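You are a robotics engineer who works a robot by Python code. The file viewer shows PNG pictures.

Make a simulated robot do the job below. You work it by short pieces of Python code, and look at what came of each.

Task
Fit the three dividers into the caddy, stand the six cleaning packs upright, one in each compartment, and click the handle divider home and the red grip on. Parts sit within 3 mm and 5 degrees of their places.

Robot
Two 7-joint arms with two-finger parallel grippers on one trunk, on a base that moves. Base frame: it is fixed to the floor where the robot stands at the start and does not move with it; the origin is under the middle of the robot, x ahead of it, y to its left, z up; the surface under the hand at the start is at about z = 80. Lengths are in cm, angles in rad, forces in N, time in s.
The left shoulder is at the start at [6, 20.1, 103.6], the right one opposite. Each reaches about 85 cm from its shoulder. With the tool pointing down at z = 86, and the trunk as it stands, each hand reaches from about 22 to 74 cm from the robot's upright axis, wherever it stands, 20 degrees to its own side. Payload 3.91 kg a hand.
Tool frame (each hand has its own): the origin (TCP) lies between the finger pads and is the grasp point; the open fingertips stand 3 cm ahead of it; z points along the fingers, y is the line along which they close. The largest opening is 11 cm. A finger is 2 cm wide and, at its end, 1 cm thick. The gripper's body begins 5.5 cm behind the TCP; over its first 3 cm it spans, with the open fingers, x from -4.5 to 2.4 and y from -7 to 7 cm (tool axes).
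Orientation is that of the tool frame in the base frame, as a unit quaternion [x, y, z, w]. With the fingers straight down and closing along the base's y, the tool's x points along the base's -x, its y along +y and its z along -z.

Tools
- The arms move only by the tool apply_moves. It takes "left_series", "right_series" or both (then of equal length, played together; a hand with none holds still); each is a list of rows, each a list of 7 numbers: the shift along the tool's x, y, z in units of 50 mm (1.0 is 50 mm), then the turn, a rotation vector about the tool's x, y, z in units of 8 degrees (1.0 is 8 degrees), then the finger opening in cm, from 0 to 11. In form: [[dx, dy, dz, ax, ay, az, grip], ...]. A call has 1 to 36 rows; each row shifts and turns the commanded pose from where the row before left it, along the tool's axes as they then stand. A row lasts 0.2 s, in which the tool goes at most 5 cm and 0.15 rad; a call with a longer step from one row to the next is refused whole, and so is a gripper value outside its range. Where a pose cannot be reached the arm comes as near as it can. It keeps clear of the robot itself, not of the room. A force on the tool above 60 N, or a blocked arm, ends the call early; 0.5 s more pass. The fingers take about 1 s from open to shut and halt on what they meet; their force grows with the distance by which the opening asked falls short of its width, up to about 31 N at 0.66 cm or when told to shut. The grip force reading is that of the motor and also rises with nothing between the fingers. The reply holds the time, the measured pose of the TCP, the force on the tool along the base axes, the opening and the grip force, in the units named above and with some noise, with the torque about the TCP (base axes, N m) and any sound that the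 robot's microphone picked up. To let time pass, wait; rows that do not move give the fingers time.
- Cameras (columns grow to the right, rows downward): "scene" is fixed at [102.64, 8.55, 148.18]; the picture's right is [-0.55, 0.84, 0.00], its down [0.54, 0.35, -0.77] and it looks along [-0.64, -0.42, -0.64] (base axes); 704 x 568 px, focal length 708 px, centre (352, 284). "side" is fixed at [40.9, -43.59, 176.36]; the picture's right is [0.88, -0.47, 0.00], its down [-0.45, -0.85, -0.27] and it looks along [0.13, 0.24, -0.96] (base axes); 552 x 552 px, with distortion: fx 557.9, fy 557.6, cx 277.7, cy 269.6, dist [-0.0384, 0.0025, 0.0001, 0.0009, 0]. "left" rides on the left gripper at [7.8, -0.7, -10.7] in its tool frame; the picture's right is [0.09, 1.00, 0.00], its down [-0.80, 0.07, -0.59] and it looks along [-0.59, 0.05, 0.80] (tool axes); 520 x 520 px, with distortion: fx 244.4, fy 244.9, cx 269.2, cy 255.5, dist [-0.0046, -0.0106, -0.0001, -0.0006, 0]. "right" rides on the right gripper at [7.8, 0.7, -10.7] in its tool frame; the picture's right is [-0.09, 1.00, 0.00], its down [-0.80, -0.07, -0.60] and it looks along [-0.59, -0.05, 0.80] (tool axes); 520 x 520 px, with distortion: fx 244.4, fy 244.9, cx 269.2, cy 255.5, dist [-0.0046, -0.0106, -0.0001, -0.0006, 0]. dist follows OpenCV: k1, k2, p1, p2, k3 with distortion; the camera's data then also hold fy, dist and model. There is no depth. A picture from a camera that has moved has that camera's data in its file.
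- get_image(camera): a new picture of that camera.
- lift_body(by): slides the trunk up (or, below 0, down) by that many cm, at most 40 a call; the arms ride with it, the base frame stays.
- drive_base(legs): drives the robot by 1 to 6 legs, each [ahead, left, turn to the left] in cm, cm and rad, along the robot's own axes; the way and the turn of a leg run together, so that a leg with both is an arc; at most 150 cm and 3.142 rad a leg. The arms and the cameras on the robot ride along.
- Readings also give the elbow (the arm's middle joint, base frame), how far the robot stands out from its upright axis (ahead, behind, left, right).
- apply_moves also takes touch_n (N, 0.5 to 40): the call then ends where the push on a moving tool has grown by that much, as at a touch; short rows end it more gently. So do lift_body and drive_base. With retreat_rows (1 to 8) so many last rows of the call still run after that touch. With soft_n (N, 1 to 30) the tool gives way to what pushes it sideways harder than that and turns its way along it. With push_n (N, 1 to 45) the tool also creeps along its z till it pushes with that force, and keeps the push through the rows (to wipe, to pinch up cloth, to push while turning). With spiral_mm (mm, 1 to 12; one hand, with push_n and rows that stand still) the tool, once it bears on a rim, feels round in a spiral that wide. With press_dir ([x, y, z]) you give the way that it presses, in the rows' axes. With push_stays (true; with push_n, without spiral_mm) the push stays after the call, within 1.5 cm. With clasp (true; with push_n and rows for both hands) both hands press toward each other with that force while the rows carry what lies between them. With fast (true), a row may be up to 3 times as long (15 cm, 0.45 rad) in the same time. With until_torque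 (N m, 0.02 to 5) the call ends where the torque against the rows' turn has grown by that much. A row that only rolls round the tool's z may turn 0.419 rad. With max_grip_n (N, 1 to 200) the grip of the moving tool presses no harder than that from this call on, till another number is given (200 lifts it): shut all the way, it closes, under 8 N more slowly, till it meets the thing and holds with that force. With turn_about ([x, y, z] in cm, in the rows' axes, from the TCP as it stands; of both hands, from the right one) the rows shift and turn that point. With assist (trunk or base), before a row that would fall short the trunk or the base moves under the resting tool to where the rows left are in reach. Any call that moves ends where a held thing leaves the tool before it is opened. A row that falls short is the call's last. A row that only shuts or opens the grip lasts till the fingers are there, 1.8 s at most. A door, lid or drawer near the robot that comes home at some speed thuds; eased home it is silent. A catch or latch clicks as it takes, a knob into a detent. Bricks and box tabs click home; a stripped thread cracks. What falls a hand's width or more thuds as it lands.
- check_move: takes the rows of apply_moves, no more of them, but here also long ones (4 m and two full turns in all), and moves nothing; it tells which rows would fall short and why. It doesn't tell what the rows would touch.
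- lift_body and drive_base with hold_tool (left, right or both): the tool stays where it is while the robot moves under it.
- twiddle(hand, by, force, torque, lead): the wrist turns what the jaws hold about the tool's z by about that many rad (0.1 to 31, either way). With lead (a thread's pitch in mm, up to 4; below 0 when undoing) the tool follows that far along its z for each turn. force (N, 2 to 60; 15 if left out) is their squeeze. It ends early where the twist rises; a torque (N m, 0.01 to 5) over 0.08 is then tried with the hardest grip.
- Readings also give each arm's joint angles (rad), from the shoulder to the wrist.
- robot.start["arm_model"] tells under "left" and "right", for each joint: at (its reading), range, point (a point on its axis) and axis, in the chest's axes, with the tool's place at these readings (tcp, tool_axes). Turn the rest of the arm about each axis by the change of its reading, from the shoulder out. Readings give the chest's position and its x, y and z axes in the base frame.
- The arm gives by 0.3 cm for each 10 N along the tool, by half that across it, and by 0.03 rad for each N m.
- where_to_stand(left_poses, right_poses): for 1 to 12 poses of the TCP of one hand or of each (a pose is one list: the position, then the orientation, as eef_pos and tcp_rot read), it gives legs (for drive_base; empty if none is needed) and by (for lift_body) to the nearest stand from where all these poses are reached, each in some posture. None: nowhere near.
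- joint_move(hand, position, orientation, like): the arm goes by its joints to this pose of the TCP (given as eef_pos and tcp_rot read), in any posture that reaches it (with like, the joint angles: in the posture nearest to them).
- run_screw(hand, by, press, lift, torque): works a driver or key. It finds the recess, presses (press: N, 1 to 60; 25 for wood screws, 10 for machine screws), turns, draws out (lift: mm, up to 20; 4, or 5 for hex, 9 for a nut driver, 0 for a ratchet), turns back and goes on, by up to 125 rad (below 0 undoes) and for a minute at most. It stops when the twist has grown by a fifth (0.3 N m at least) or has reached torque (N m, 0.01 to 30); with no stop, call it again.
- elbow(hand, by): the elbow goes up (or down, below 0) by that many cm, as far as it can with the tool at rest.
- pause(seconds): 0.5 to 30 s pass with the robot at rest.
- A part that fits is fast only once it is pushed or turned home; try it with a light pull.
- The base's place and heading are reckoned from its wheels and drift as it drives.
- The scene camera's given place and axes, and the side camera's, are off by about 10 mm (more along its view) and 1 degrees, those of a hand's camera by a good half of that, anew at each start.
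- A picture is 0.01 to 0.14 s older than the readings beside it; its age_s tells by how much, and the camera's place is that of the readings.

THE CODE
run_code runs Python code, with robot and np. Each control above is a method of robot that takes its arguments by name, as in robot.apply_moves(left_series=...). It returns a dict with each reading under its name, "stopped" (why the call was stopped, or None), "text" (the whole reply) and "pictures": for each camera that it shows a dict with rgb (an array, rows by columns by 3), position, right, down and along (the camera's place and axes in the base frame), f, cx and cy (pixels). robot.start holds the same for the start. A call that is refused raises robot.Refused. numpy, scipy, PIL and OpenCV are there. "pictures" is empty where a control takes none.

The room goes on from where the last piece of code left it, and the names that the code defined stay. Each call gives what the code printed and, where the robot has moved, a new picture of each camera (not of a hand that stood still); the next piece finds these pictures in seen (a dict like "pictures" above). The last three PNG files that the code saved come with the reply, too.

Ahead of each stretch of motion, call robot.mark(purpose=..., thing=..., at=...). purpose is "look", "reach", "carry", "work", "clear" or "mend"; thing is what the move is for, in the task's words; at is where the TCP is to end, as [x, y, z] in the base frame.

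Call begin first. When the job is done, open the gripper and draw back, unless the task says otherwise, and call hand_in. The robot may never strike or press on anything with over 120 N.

Request:
begin()

```text
The code runs in /workdir/runs/start0.
clock: 0.0
left_eef_pos: [37.23, -5.79, 115.67]
left_tcp_rot: [0.0, 1.0, 0.0, 0.0]
left_ft_force: [0.5, 0.2, 0.2]
left_torque: [0.01, 0.02, 0.0]
left_grip_width: 10.99
left_gripper_force: 0.1
left_joint angles: [-0.85, 0.524, 0.002, 1.286, -0.229, 1.599, 0.876]
left_elbow: [17.21, 17.93, 135.22]
right_eef_pos: [35.94, -36.91, 110.62]
right_tcp_rot: [0.0, 1.0, 0.001, -0.001]
right_ft_force: [0.5, 0.3, -0.4]
right_torque: [-0.01, 0.0, -0.02]
right_grip_width: 11.0
right_gripper_force: 0.1
right_joint angles: [0.164, -0.024, -0.04, 1.662, -0.346, 1.438, -0.169]
right_elbow: [5.23, -31.6, 135.22]
trunk travel left (down, up): [-48.0, 11.0]
robot x, y, heading: [-0.07, -0.23, -0.003]
stands out: [42.6, 28.7, 29.8, 43.9]
chest position: [0.14, -0.21, 103.44]
chest axes: [[1.0, 0.0, -0.0013], [0.0, 1.0, 0.0009], [0.0013, -0.0009, 1.0]]
at 0 s; pictures: scene, right, left, side
```

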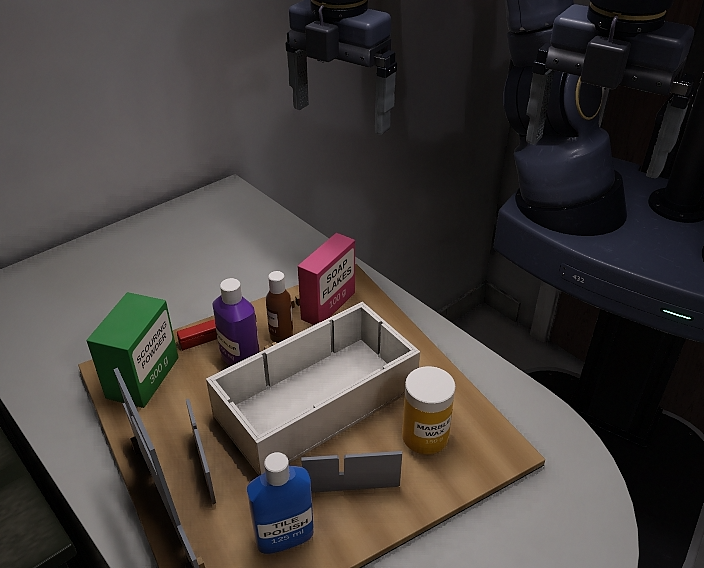

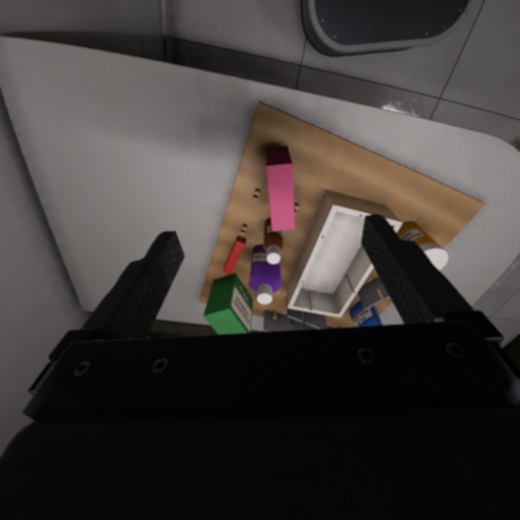

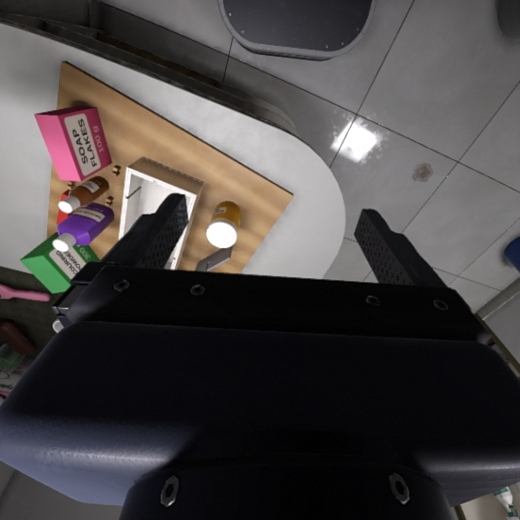

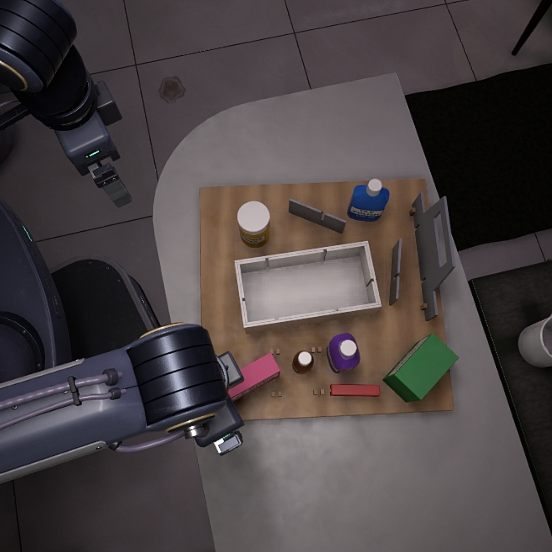

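```python
from PIL import Image
import cv2, os
print(os.getcwd())
S=robot.start
print(S.keys())
for k,v in S['pictures'].items():
    print(k,{a:b for a,b in v.items() if a!='rgb'})
    Image.fromarray(v['rgb']).save(f'start_{k}.png')
def crop(p,box,sc,name):
    im=Image.fromarray(p['rgb'] if isinstance(p,dict) else p).crop(box)
    im=im.resize((im.width*sc,im.height*sc),Image.BICUBIC); im.save(name)
crop(S['pictures']['side'],(190,165,470,425),4,'a.png')
crop(S['pictures']['scene'],(70,220,470,568),3,'b.png')
crop(S['pictures']['right'],(190,130,460,340),4,'c.png')
print(S['arm_model'])
```

```text
/workdir/runs/start0
dict_keys(['stopped', 'text', 'clock', 'left_eef_pos', 'left_tcp_rot', 'left_ft_force', 'left_torque', 'left_grip_width', 'left_gripper_force', 'left_joint angles', 'left_elbow', 'right_eef_pos', 'right_tcp_rot', 'right_ft_force', 'right_torque', 'right_grip_width', 'right_gripper_force', 'right_joint angles', 'right_elbow', 'trunk travel left (down, up)', 'robot x, y, heading', 'stands out', 'chest position', 'chest axes', 'pictures', 'arm_model'])
scene {'position': array([102.64,   8.55, 148.18]), 'right': array([-0.5472,  0.837 ,  0.    ]), 'down': array([ 0.5386,  0.3521, -0.7654]), 'along': array([-0.6407, -0.4188, -0.6435]), 'f': 708.1, 'cx': 352.0, 'cy': 284.0, 'age_s': 0.108}
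right {'position': array([ 27.94, -36.2 , 121.35]), 'right': array([0.0882, 0.9961, 0.0014]), 'down': array([ 0.8012, -0.0717,  0.5941]), 'along': array([ 0.5919, -0.0513, -0.8044]), 'f': 244.4, 'cx': 269.2, 'cy': 255.5, 'fy': 244.9, 'dist': array([-0.0046, -0.0106, -0.0001, -0.0006,  0.    ]), 'model': 'radial', 'age_s': 0.108}
left {'position': array([ 29.4 ,  -6.56, 126.37]), 'right': array([-0.0884,  0.9961,  0.0021]), 'down': array([0.8015, 0.0698, 0.5938]), 'along': array([ 0.5914,  0.0542, -0.8046]), 'f': 244.4, 'cx': 269.2, 'cy': 255.5, 'fy': 244.9, 'dist': array([-0.0046, -0.0106, -0.0001, -0.0006,  0.    ]), 'model': 'radial', 'age_s': 0.101}
side {'position': array([ 40.9 , -43.59, 176.36]), 'right': array([ 0.8815, -0.4722,  0.    ]), 'down': array([-0.4543, -0.8482, -0.2724]), 'along': array([ 0.1286,  0.2401, -0.9622]), 'f': 557.9, 'cx': 277.7, 'cy': 269.6, 'fy': 557.6, 'dist': array([-0.0384,  0.0025,  0.0001,  0.0009,  0.    ]), 'model': 'radial', 'age_s': 0.13}
{'left': {'at': [-0.8498, 0.5243, 0.00175, 1.28561, -0.22899, 1.59855, 0.87563], 'range': [[-2.25147, 2.25147], [-1.46608, 2.05949], [-2.56563, 2.56563], [0.03491, 2.6529], [-2.86234, 2.86234], [-2.00713, 2.00713], [-3.00197, 3.00197]], 'point': [[5.89, 14.71, -15.1], [5.87, 20.24, 0.01], [9.21, 19.68, 9.57], [17.0, 18.36, 31.87], [23.39, 10.7, 32.17], [36.97, -5.59, 32.8], [36.98, -5.6, 25.8]], 'axis': [[-0.0012, 0.3438, 0.9391], [0.7514, 0.6199, -0.226], [-0.3293, 0.0555, -0.9426], [0.7524, 0.6186, -0.2264], [-0.6402, 0.7677, -0.0296], [0.768, 0.6404, 0.0005], [-0.0017, 0.0012, 1.0]], 'slides': [False, False, False, False, False, False, False], 'tcp': [37.01, -5.61, 12.3], 'tool_axes': [[-1.0, 0.0, -0.0017], [0.0, 1.0, -0.0011], [0.0017, -0.0012, -1.0]]}, 'right': {'at': [0.16336, -0.02374, -0.03997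, 1.66086, -0.34627, 1.43867, -0.16877], 'range': [[-2.25147, 2.25147], [-1.46608, 2.05949], [-2.56563, 2.56563], [0.03491, 2.6529], [-2.86234, 2.86234], [-2.00713, 2.00713], [-3.00197, 3.00197]], 'point': [[5.89, -14.54, -15.07], [5.87, -20.04, 0.05], [5.62, -23.47, 9.59], [5.04, -31.48, 31.85], [14.79, -33.14, 30.55], [35.53, -36.67, 27.79], [35.54, -36.68, 20.79]], 'axis': [[0.0012, 0.342, -0.9397], [0.1621, 0.9272, 0.3377], [-0.0246, -0.3383, 0.9407], [0.2014, 0.92, 0.3361], [0.9775, -0.1665, -0.1299], [0.1679, 0.9858, -0.0005], [0.0016, -0.0007, -1.0]], 'slides': [False, False, False, False, False, False, False], 'tcp': [35.57, -36.69, 7.29], 'tool_axes': [[-1.0, -0.0001, -0.0016], [-0.0001, 1.0, -0.0007], [0.0016, -0.0007, -1.0]]}}
at 0 s; pictures: a.png, b.png, c.png
```

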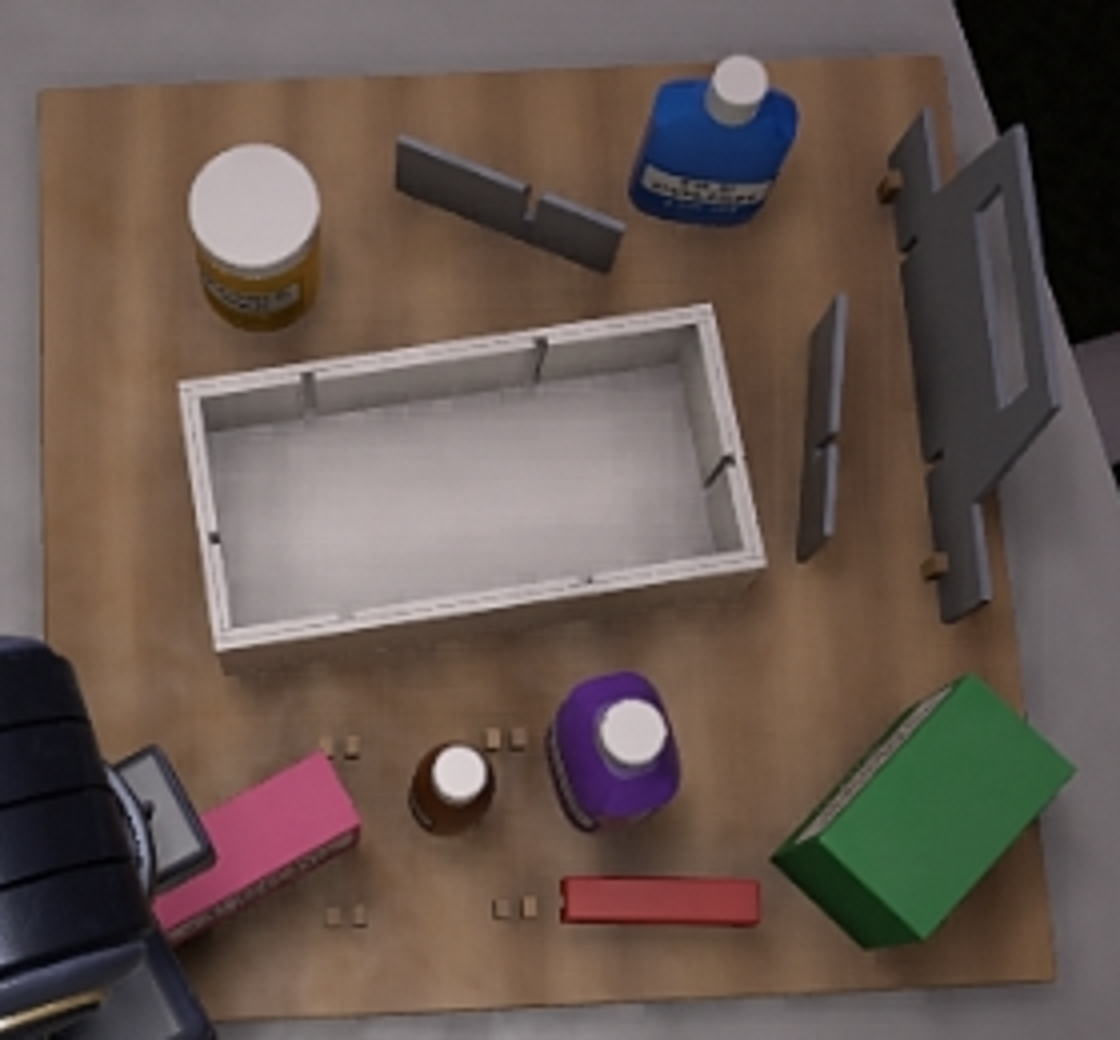

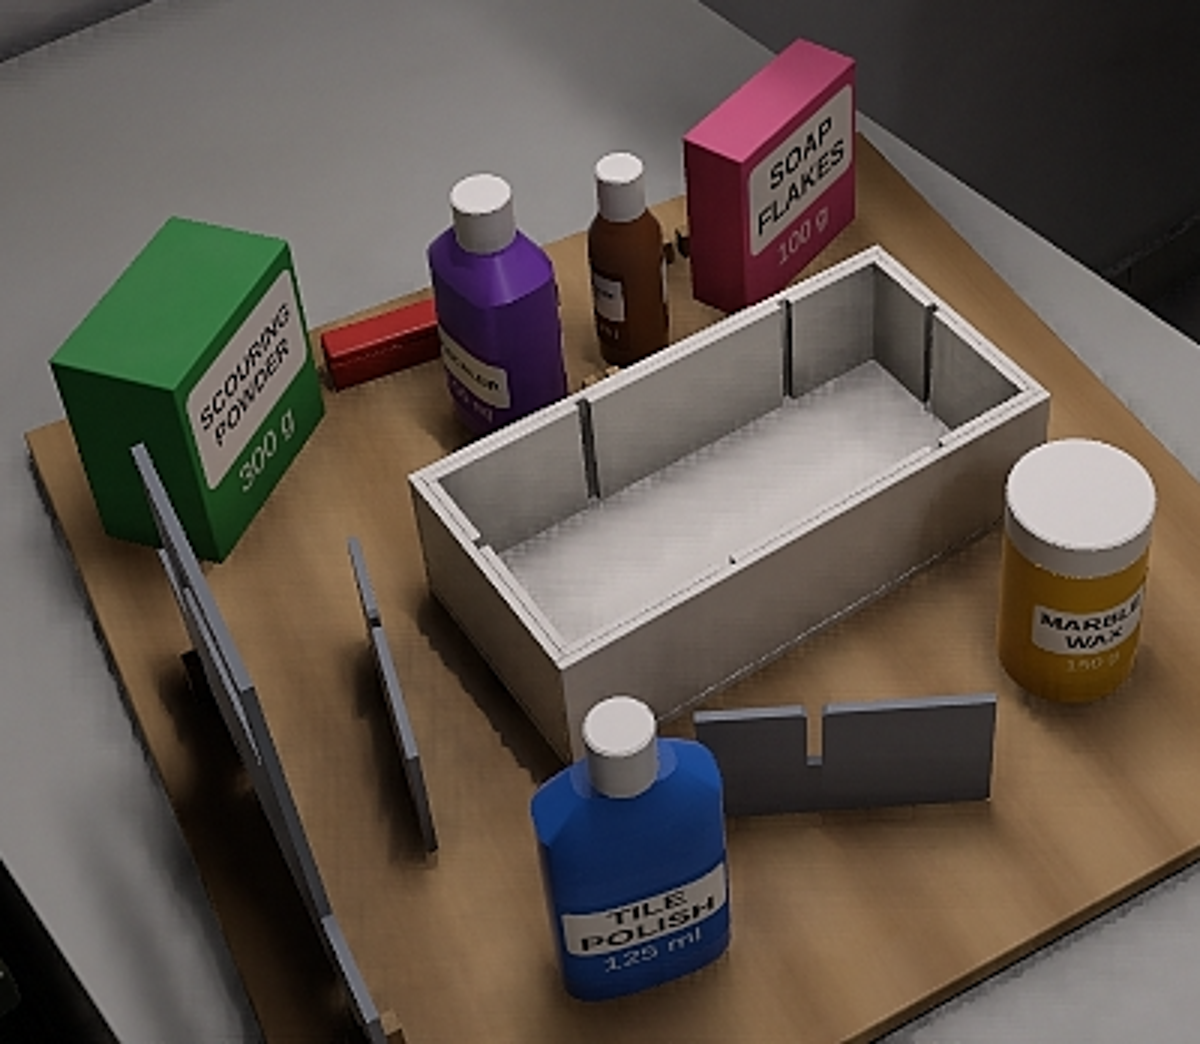

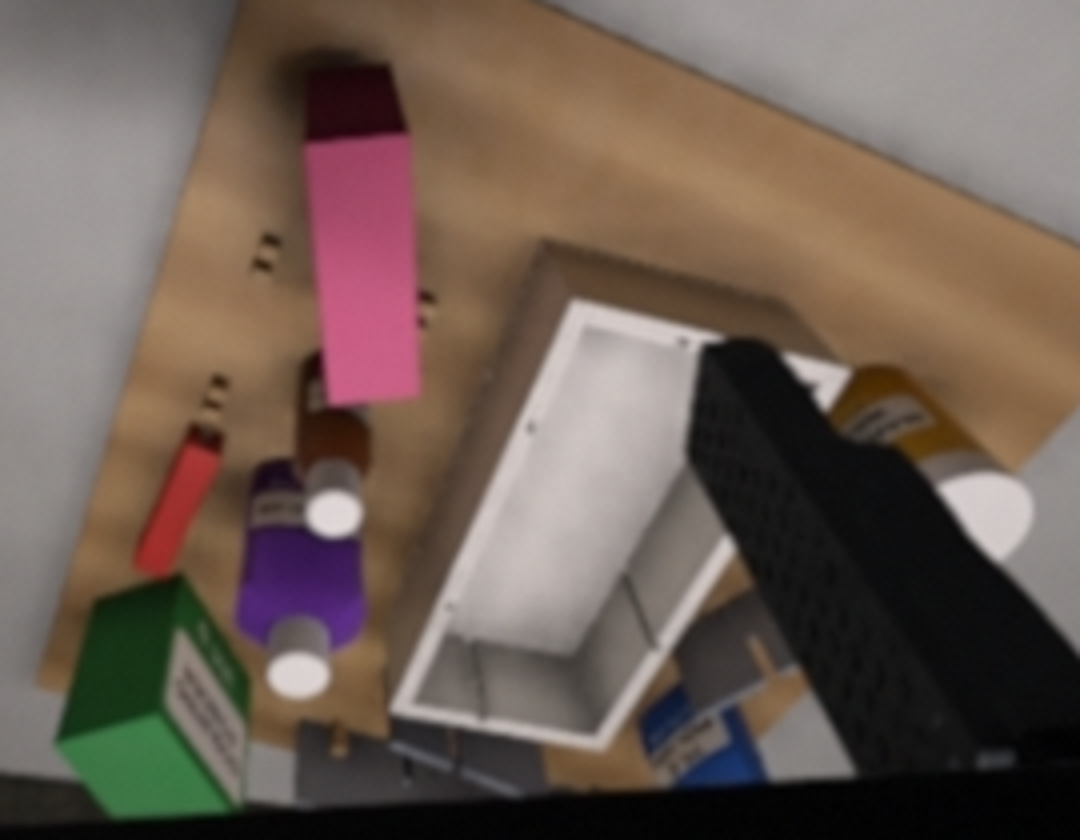

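```python
import time
r=robot.get_image(camera='side')
print(r.keys()); print(r['text'])
def avg(cam,n=6):
    acc=0
    for i in range(n):
        r=robot.get_image(camera=cam); p=r['pictures'][cam]
        acc=acc+p['rgb'].astype(float)
    p=dict(p); p['fl']=acc/n; p['rgb']=np.clip(acc/n+.5,0,255).astype(np.uint8); p['cam']=cam
    p['r']={k:v for k,v in r.items() if k!='pictures'}
    return p
t=time.time()
V={}
for c in ['scene','side','left','right']:
    V[c+'0']=avg(c)
print(time.time()-t)
from PIL import ImageDraw
def zoom(p,box,sc,name=None,gam=1.0,pts=None,lines=None,grid=10):
    a=p['fl'] if 'fl' in p else p['rgb'].astype(float)
    a=255*(a/255)**gam
    x0,y0,x1,y1=box
    im=Image.fromarray(np.clip(a,0,255).astype(np.uint8)).crop(box).resize(((x1-x0)*sc,(y1-y0)*sc),Image.BICUBIC)
    d=ImageDraw.Draw(im)
    T=lambda q:((q[0]-x0)*sc,(q[1]-y0)*sc)
    if grid:
        for x in range((x0//grid+1)*grid,x1,grid):
            d.line([T((x,y0)),(T((x,y0))[0],6)],fill=(255,255,0)); d.text((T((x,y0))[0]-8,7),str(x),fill=(255,255,0))
        for y in range((y0//grid+1)*grid,y1,grid):
            d.line([T((x0,y)),(6,T((x0,y))[1])],fill=(255,255,0)); d.text((8,T((x0,y))[1]-5),str(y),fill=(255,255,0))
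    if lines is not None:
        for a_,b_ in lines: d.line([T(a_),T(b_)],fill=(0,255,0))
    if pts is not None:
        for q in pts:
            u,v=T(q); d.ellipse([u-2,v-2,u+2,v+2],outline=(255,0,0))
    if name: im.save(name)
    return im
zoom(V['side0'],(225,230,395,340),7,'a.png')
zoom(V['scene0'],(195,290,435,480),5,'b.png')
zoom(V['left0'],(10,50,310,300),4,'c.png')
```

```text
dict_keys(['stopped', 'text', 'taken', 'pictures'])
taken
9.82726240158081
at 0 s; pictures: a.png, b.png, c.png
```

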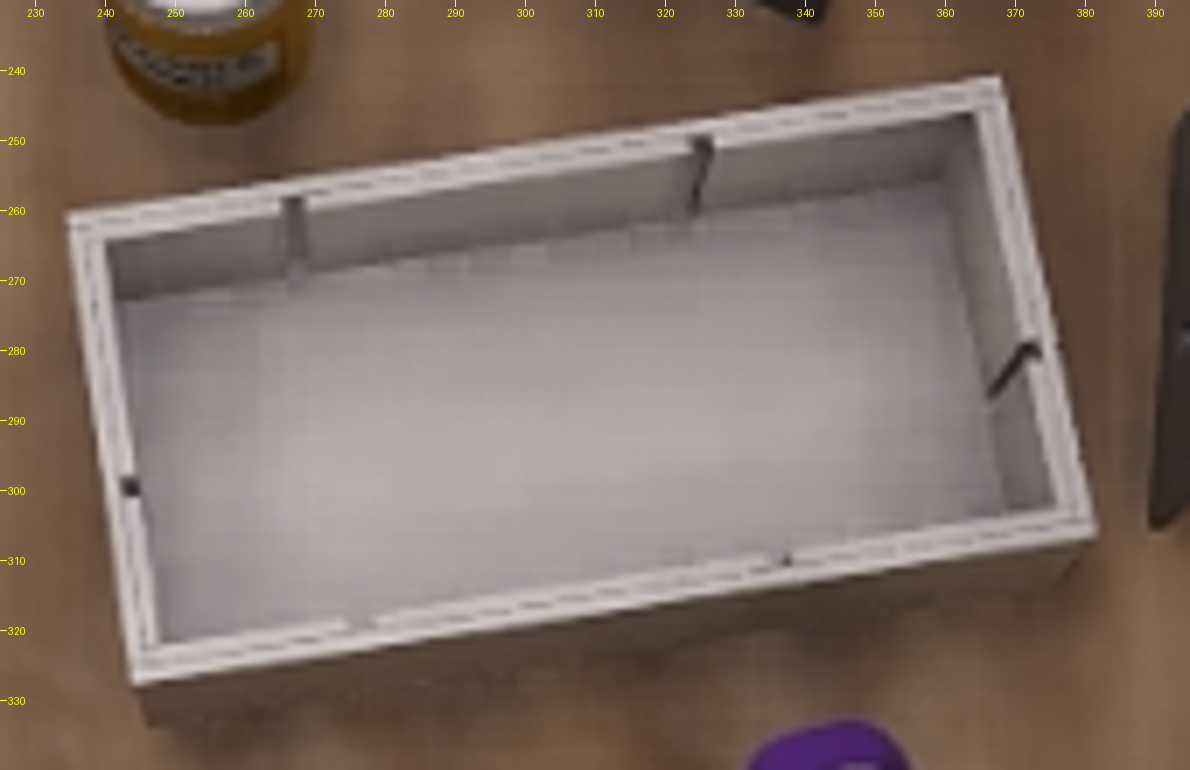

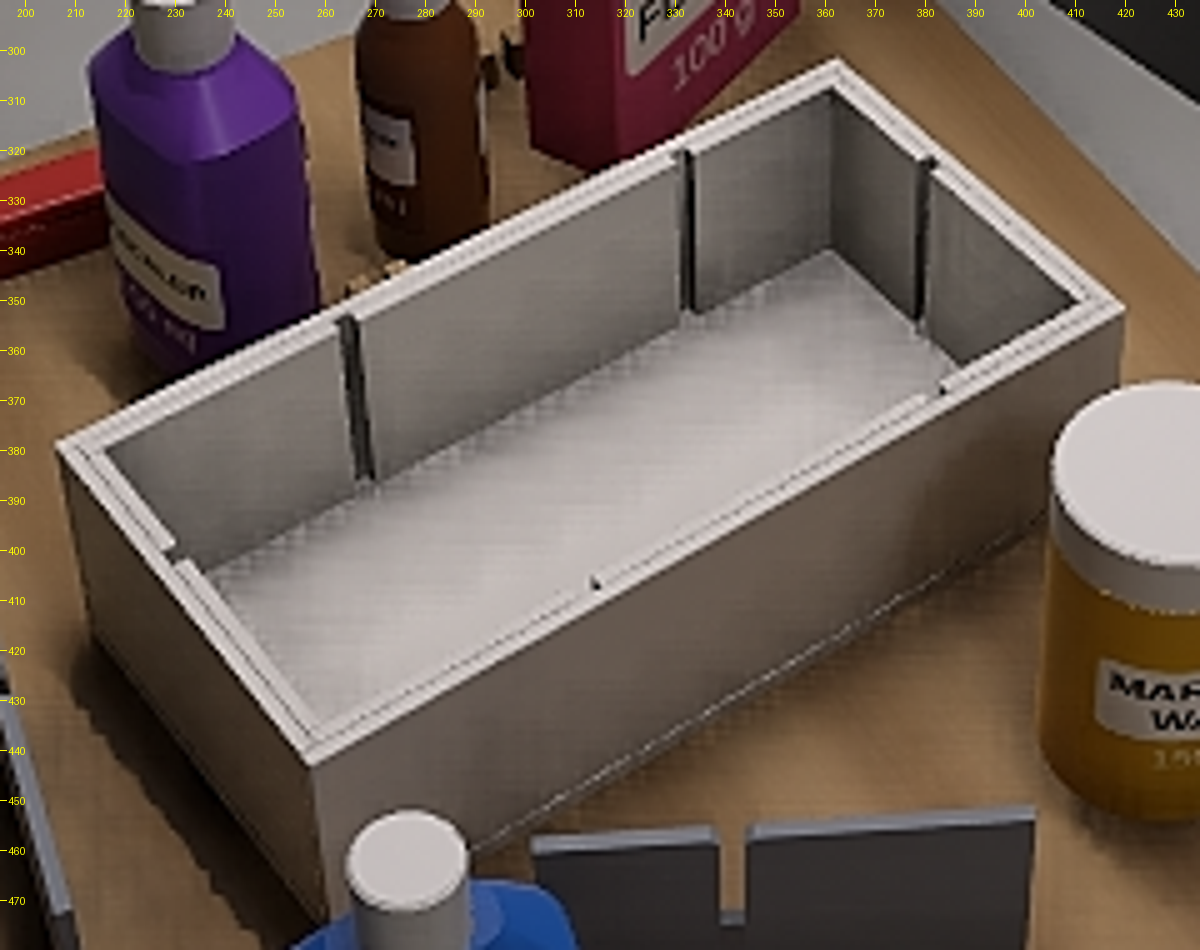

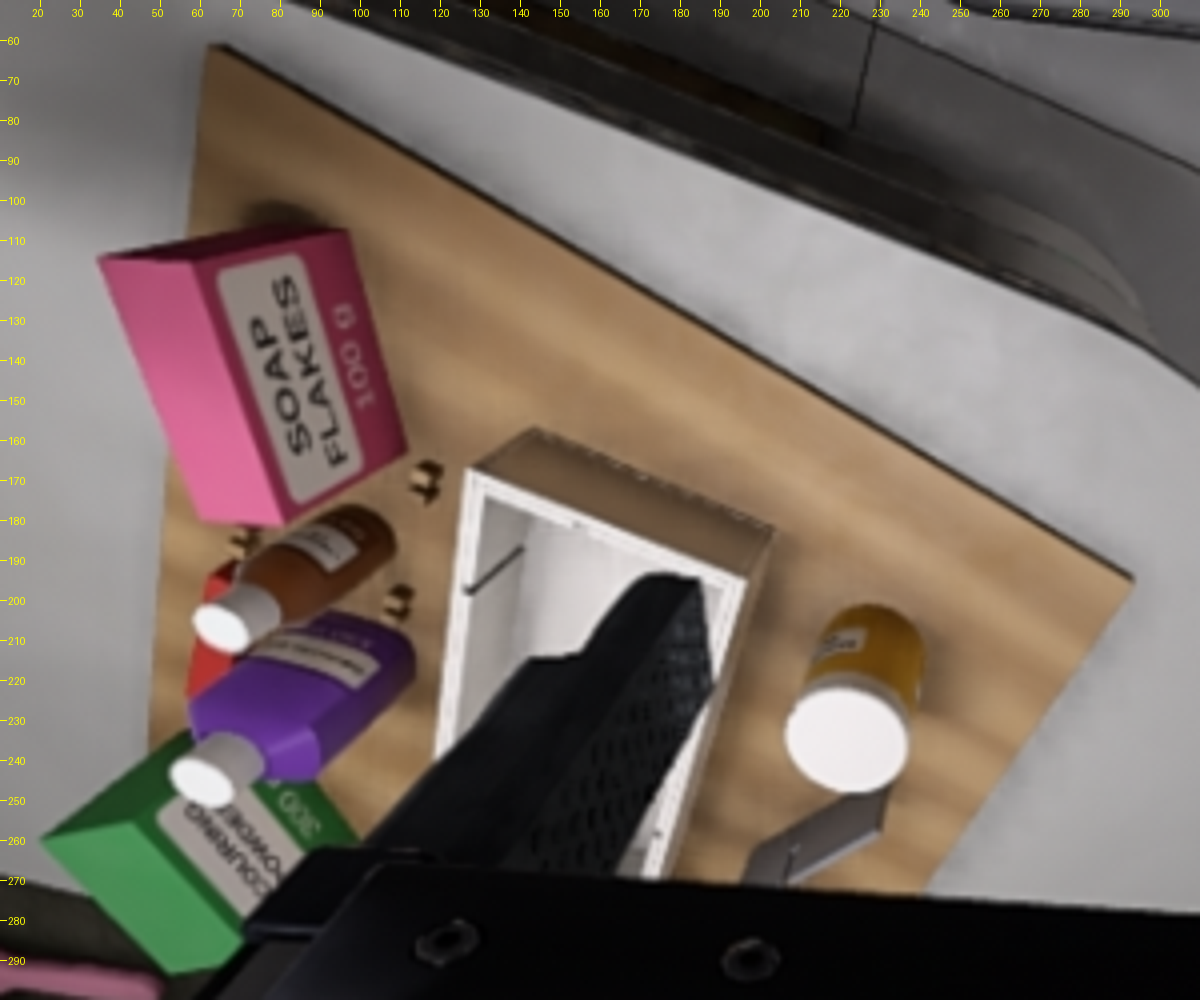

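```python
zoom(V['side0'],(275,170,465,330),6,'a.png',gam=.7)
zoom(V['scene0'],(70,280,250,568),4,'b.png',gam=.6)
zoom(V['right0'],(190,130,460,340),4,'c.png',gam=.8)
```

```text
at 0 s; pictures: a.png, b.png, c.png
```

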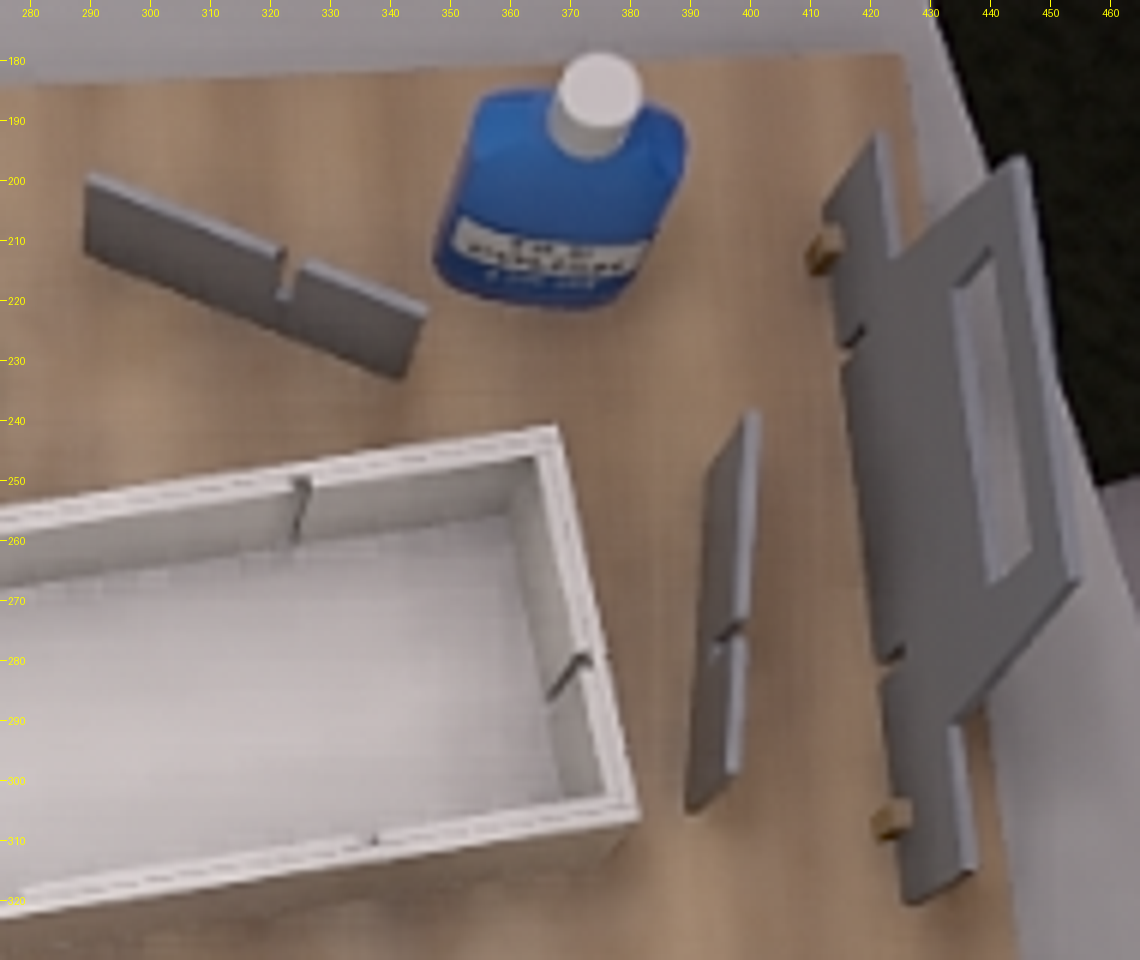

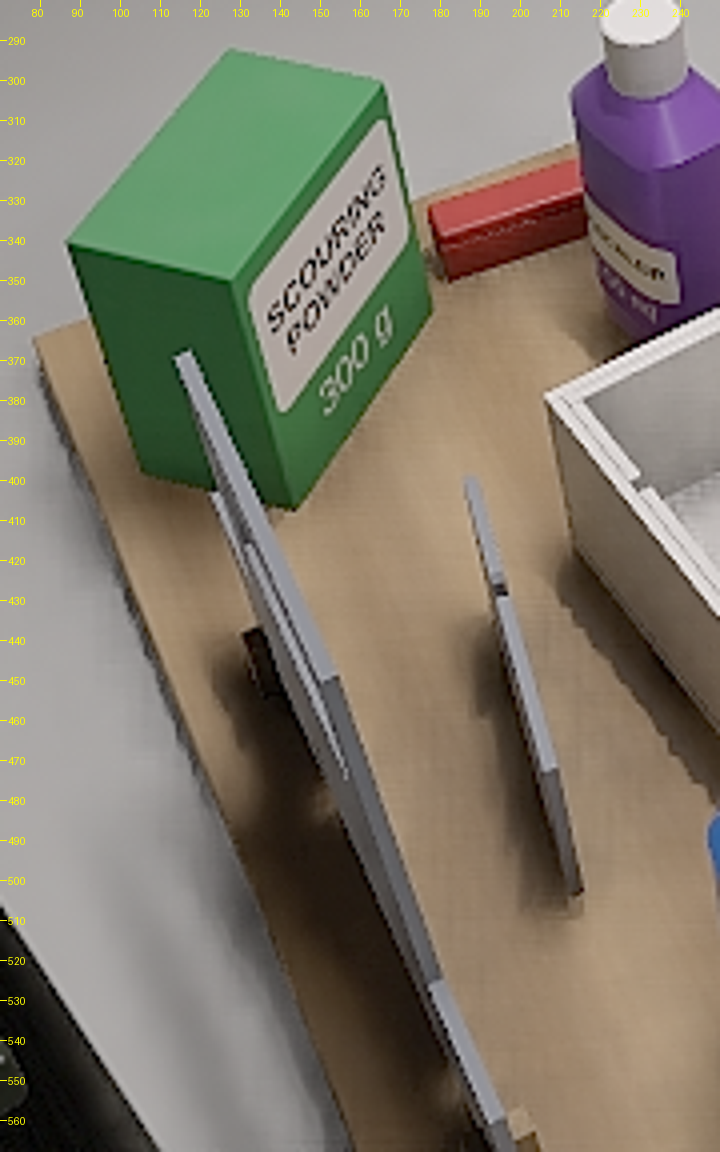

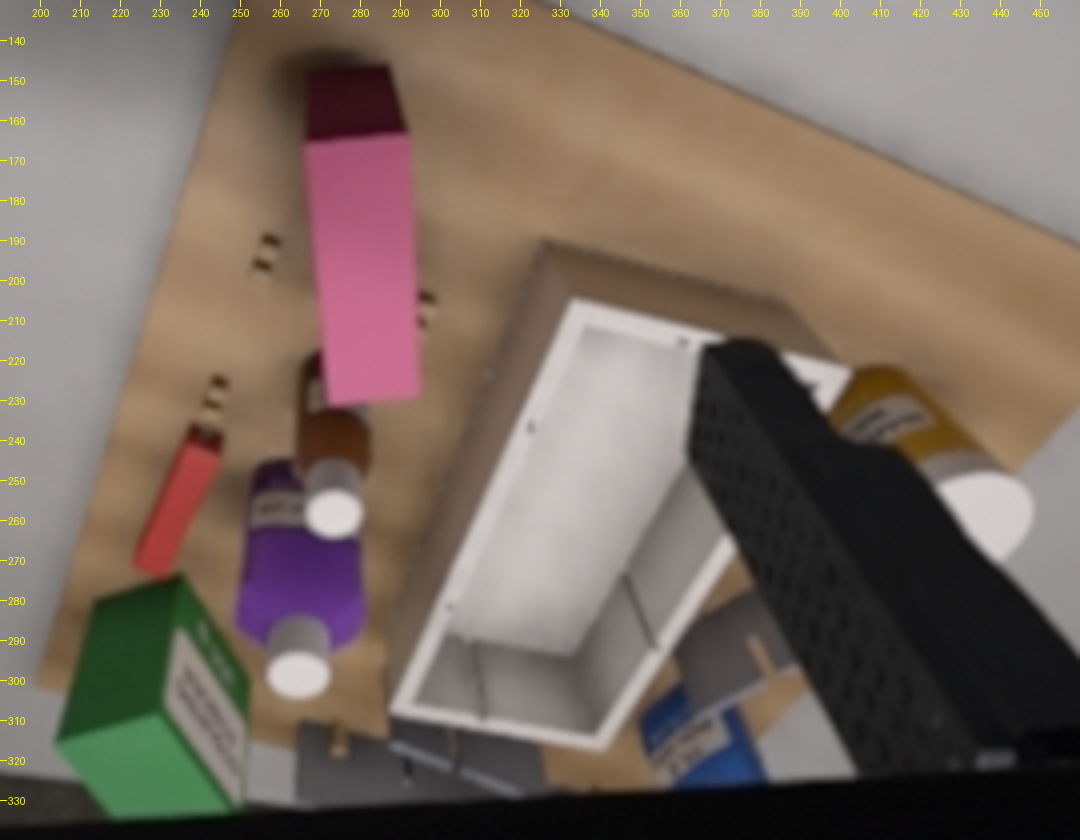

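```python
zoom(V['side0'],(200,320,470,465),5,'a.png',gam=.7)
zoom(V['scene0'],(160,225,380,375),6,'b.png',gam=.6)
zoom(V['scene0'],(270,0,704,200),3,'c.png',gam=.5)
```

```text
at 0 s; pictures: a.png, b.png, c.png
```

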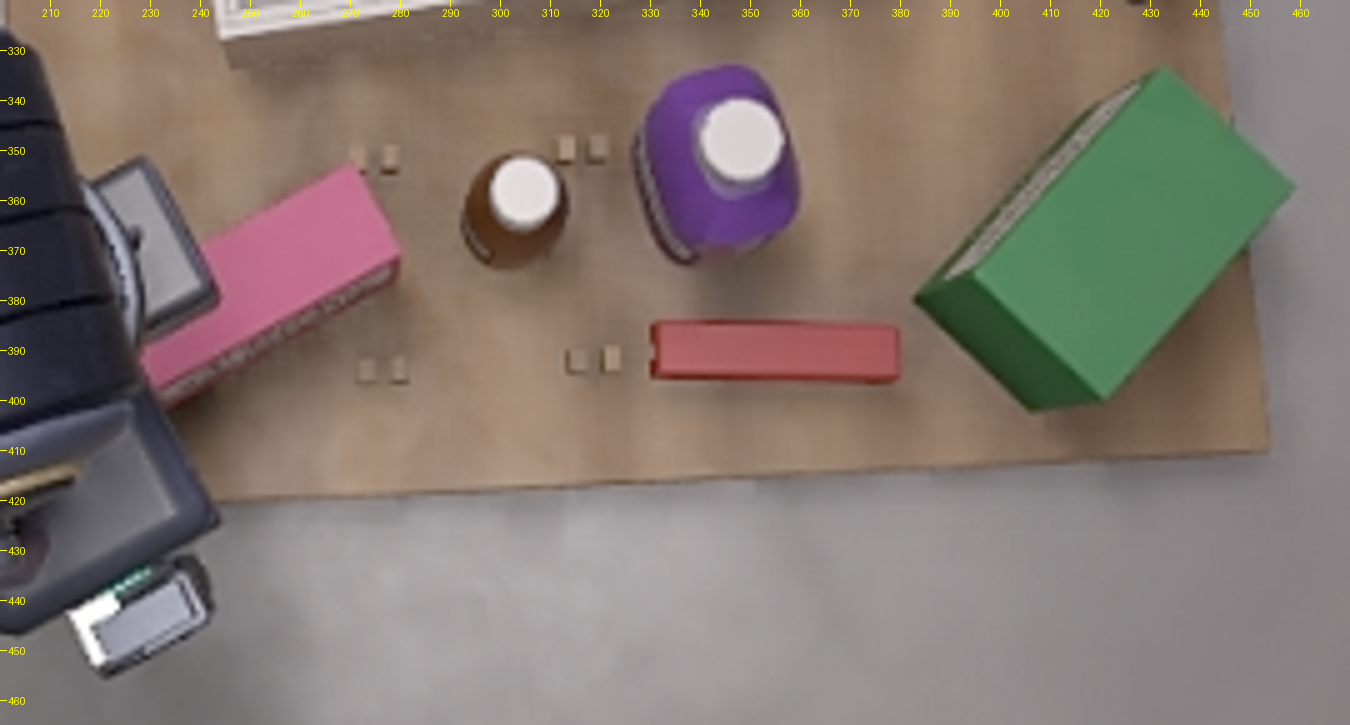

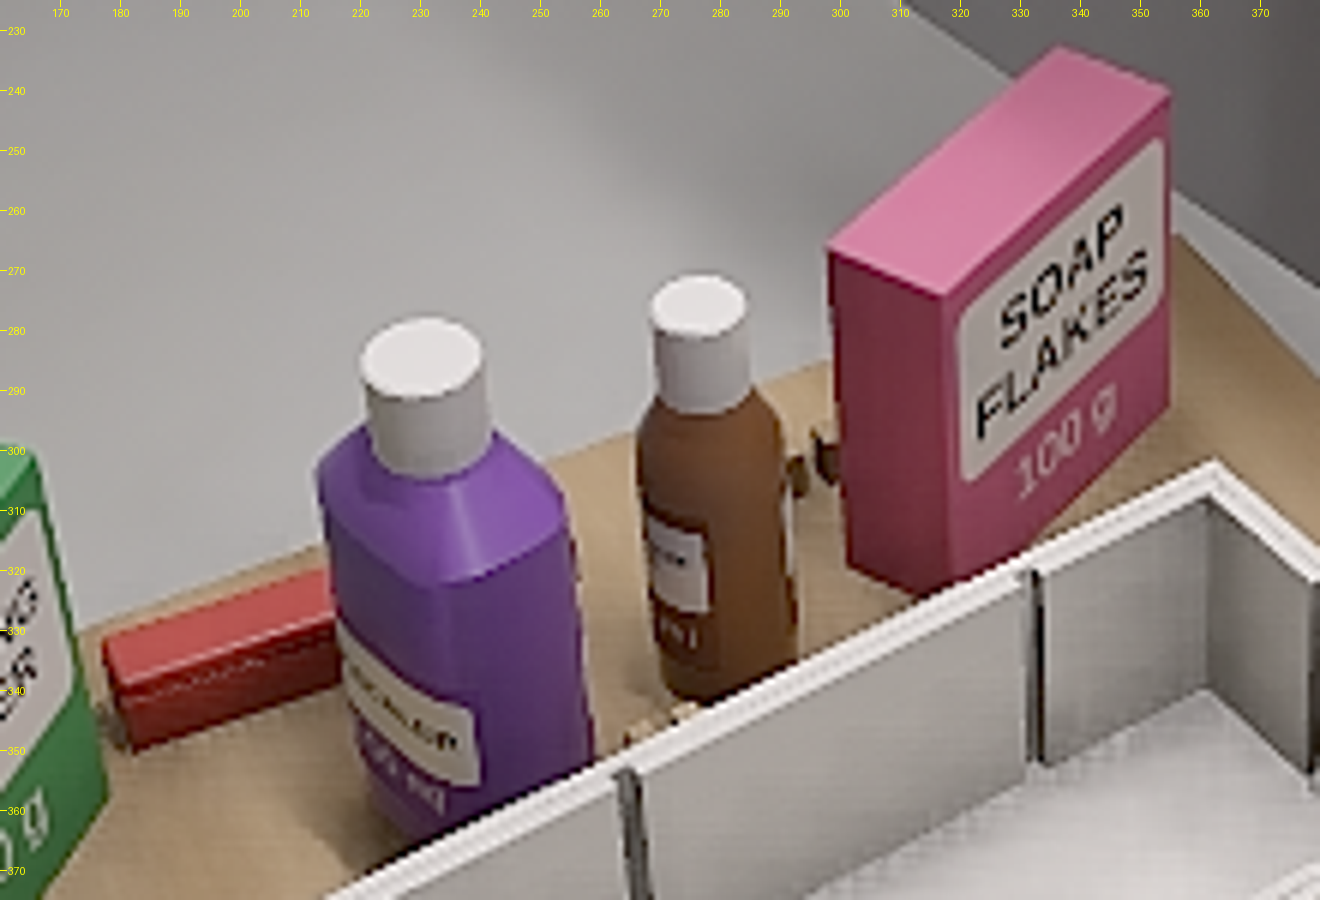

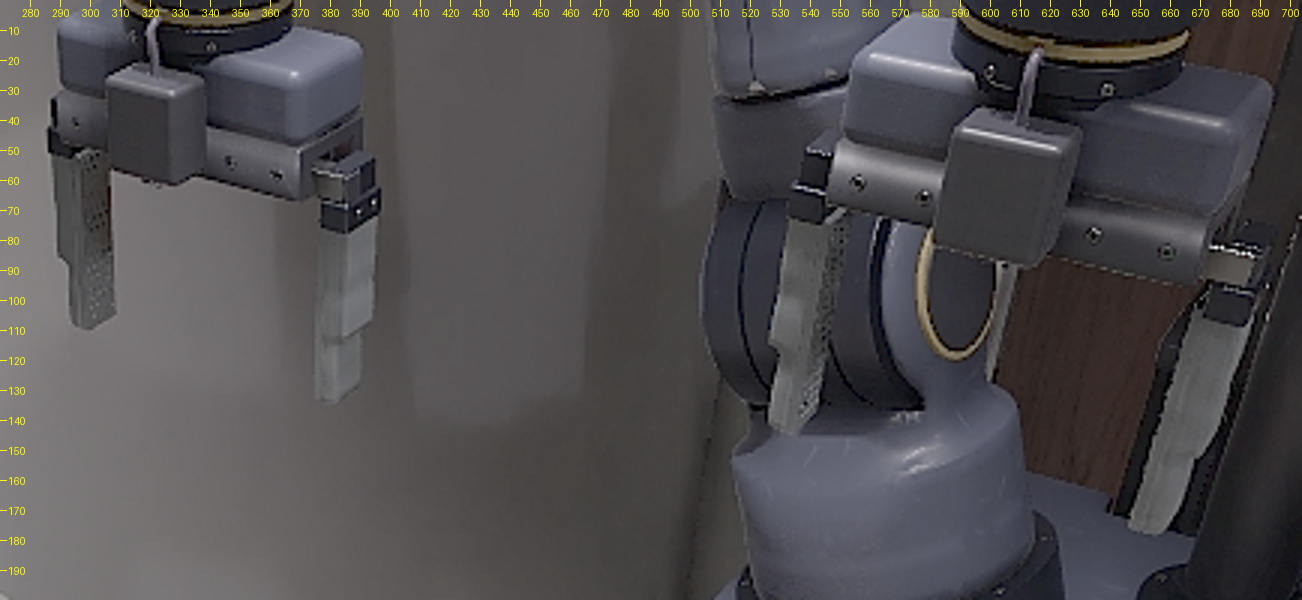

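```python
from scipy.spatial.transform import Rotation as Rot
from scipy.optimize import least_squares
np.set_printoptions(precision=3,suppress=True,linewidth=160)
CAL={c:np.zeros(6) for c in ['scene','side','left','right']}
def campose(v,cal=None):
    d=(cal or CAL)[v['cam']]
    R=np.array([v['right'],v['down'],v['along']]).T
    U,_,Wt=np.linalg.svd(R); R=U@Wt
    return v['position']+R@d[:3], R@Rot.from_rotvec(d[3:]).as_matrix()
def proj(v,P,cal=None):
    c,R=campose(v,cal); Q=(np.atleast_2d(P)-c)@R
    x=Q[:,0]/Q[:,2]; y=Q[:,1]/Q[:,2]
    if 'dist' in v:
        k1,k2,p1,p2,k3=v['dist']; r2=x*x+y*y; s=1+k1*r2+k2*r2**2+k3*r2**3
        x,y=x*s+2*p1*x*y+p2*(r2+2*x*x), y*s+p1*(r2+2*y*y)+2*p2*x*y
    o=np.stack([v['f']*x+v['cx'],v.get('fy',v['f'])*y+v['cy']],1)
    return o if np.ndim(P)>1 else o[0]
def ray(v,uv,cal=None):
    c,R=campose(v,cal)
    K=np.array([[v['f'],0,v['cx']],[0,v.get('fy',v['f']),v['cy']],[0,0,1.]])
    xy=cv2.undistortPoints(np.array([[uv]],float),K,np.array(v.get('dist',np.zeros(5)),float))[0,0]
    d=R@np.array([xy[0],xy[1],1]); return c,d/np.linalg.norm(d)
def atz(v,uv,z):
    c,d=ray(v,uv); return c+d*(z-c[2])/d[2]
def tri(obs):
    A=0;b=0
    for k,uv in obs.items():
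        c,d=ray(V[k],uv); M=np.eye(3)-np.outer(d,d); A=A+M; b=b+M@c
    return np.linalg.solve(A,b)
OBS={
'A':dict(side0=(244.0,328.1),scene0=(362.6,301.6),right0=(333.25,204.25),left0=(126.75,167)),
'B':dict(side0=(234.4,260.4),scene0=(420.2,351.6),right0=(402.75,222.25),left0=(196.75,195.25)),
'C':dict(side0=(367.9,240.7),scene0=(257.6,443.4),right0=(341,317.75)),
'D':dict(side0=(381.9,306.4),scene0=(206,378.6),right0=(287.25,308)),
'brown':dict(side0=(305,357.8),scene0=(276.5,275.8),right0=(273.5,258.5),left0=(65.25,206.75)),
'purple':dict(side0=(348.4,347.8),scene0=(230.3,284.7),right0=(264.5,298.75),left0=(60.5,245.5)),
'jar':dict(side0=(253.5,216.75),scene0=(430.3,384.7),left0=(221.75,235)),
'blue':dict(side0=(375,185),scene0=(276.6,462)),
'P1':dict(side0=(270.4,352.6),scene0=(317.5,274.3),right0=(295.25,229.25),left0=(81,181.5)),
'P2':dict(side0=(280.2,371),scene0=(297.7,266.2),right0=(272.25,231.25),left0=(60.25,180)),
'P3':dict(scene0=(355.3,240.2),right0=(292.25,163.25),left0=(57.5,115.5)),
'P4':dict(scene0=(336.8,232.2),right0=(266.25,165.75),left0=(34.25,114.75)),
'G1':dict(side0=(395.2,374.6),scene0=(165.75,300.5),right0=(230,308.25),left0=(42.5,255.75)),
'G2':dict(side0=(421,399.8),scene0=(127.5,292),right0=(204,315.75),left0=(20,259.75)),
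'G3':dict(side0=(459.2,357.2),scene0=(86.5,340.5)),
'G4':dict(side0=(433,333.2),scene0=(128,350.5)),
'B1':dict(side0=(199.5,187.5),scene0=(544.5,462),left0=(293.25,195),right0=(484,203)),
'B2':dict(left0=(62,61.5),right0=(259,101)),
'B3':dict(side0=(454,410.2),scene0=(78.25,365),right0=(199.5,301.25)),
}
names=list(OBS); cams=list(CAL)
SIG={'scene':np.array([.7,.7,1.2,.012,.012,.012]),'side':np.array([.7,.7,1.2,.012,.012,.012]),'left':np.array([.4,.4,.6,.007,.007,.007]),'right':np.array([.4,.4,.6,.007,.007,.007])}
def res(x):
    cal={c:x[6*i:6*i+6] for i,c in enumerate(cams)}; P=dict(zip(names,x[24:].reshape(-1,3))); o=[]
    for n in names:
        for k,uv in OBS[n].items(): o+=list((proj(V[k],P[n],cal)-uv)/.4)
    for c in cams: o+=list(cal[c]/SIG[c])
    for g in (['A','B','C','D'],['P1','P2','P3','P4'],['G1','G2','G3','G4'],['B1','B2','B3']):
        z=np.array([P[n][2] for n in g]); o+=list((z-z.mean())/.03)
    return np.array(o)
x0=np.r_[np.zeros(24),np.concatenate([tri(OBS[n]) for n in names])]
s=least_squares(res,x0,loss='soft_l1'); x=s.x
for i,c in enumerate(cams): CAL[c]=x[6*i:6*i+6]; print(c,CAL[c])
PT=dict(zip(names,x[24:].reshape(-1,3)))
for n in names: print(n,PT[n],[np.round(np.linalg.norm(proj(V[k],PT[n])-uv),1) for k,uv in OBS[n].items()])
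def fingerlines(pos,quat,w):
    R=Rot.from_quat(quat).as_matrix(); L=[]
    for s_ in (1,-1):
        c=[np.array([a,s_*(w/2+b),3]) for a,b in [(-1,0),(1,0),(1,1),(-1,1)]]
        for i in range(4): L.append((c[i],c[(i+1)%4])); L.append((c[i],c[i]-[0,0,3]))
    return [(pos+R@a,pos+R@b) for a,b in L]
FL=fingerlines(np.array(S['right_eef_pos']),S['right_tcp_rot'],11)+fingerlines(np.array(S['left_eef_pos']),S['left_tcp_rot'],11)
def PL(v,L): return [(proj(v,a),proj(v,b)) for a,b in L]
zoom(V['scene0'],(270,0,704,200),3,'a.png',gam=.5,lines=PL(V['scene0'],FL))
zoom(V['right0'],(100,190,460,340),3,'b.png',gam=.5,lines=PL(V['right0'],FL[:16]))
zoom(V['left0'],(100,170,460,320),3,'c.png',gam=.5,lines=PL(V['left0'],FL[16:]))
```

```text
scene [ 0.296  0.062  0.073  0.005 -0.002 -0.01 ]
side [-0.028  0.136 -0.135 -0.004  0.009  0.004]
left [-0.114  0.938 -0.555 -0.004  0.003  0.001]
right [ 0.04  -0.486  0.694  0.005 -0.     0.001]
A [ 43.754 -28.149  87.448] [np.float64(0.5), np.float64(0.1), np.float64(0.5), np.float64(0.3)]
B [ 47.618 -17.371  87.469] [np.float64(0.2), np.float64(0.4), np.float64(0.2), np.float64(0.3)]
C [ 68.997 -24.964  87.468] [np.float64(0.2), np.float64(0.2), np.float64(0.4)]
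D [ 65.172 -35.772  87.459] [np.float64(0.1), np.float64(0.2), np.float64(0.4)]
brown [ 49.635 -37.395  91.508] [np.float64(0.3), np.float64(0.0), np.float64(0.2), np.float64(0.6)]
purple [ 55.89  -39.341  93.473] [np.float64(0.3), np.float64(0.2), np.float64(0.2), np.float64(0.2)]
jar [ 53.692 -12.899  89.99 ] [np.float64(0.2), np.float64(0.1), np.float64(0.4)]
blue [ 73.016 -18.731  93.585] [np.float64(0.3), np.float64(0.2)]
P1 [ 45.505 -34.029  90.52 ] [np.float64(0.2), np.float64(0.1), np.float64(0.4), np.float64(0.2)]
P2 [ 45.524 -37.221  90.507] [np.float64(0.4), np.float64(0.4), np.float64(0.5), np.float64(0.0)]
P3 [ 36.495 -34.098  90.503] [np.float64(0.2), np.float64(0.1), np.float64(0.1)]
P4 [ 36.516 -37.211  90.52 ] [np.float64(0.4), np.float64(0.2), np.float64(0.5)]
G1 [ 60.474 -46.094  90.934] [np.float64(0.3), np.float64(0.1), np.float64(0.5), np.float64(0.6)]
G2 [ 61.96  -51.151  90.926] [np.float64(0.1), np.float64(0.3), np.float64(0.2), np.float64(0.3)]
G3 [ 70.569 -48.581  90.931] [np.float64(0.1), np.float64(0.1)]
G4 [ 69.023 -43.471  90.923] [np.float64(0.2), np.float64(0.2)]
B1 [48.962  0.196 80.697] [np.float64(0.5), np.float64(0.1), np.float64(0.3), np.float64(0.4)]
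B2 [ 30.521 -37.759  80.709] [np.float64(0.8), np.float64(0.4)]
B3 [ 68.513 -56.137  80.703] [np.float64(0.3), np.float64(0.1), np.float64(0.4)]
at 0 s; pictures: a.png, b.png, c.png
```

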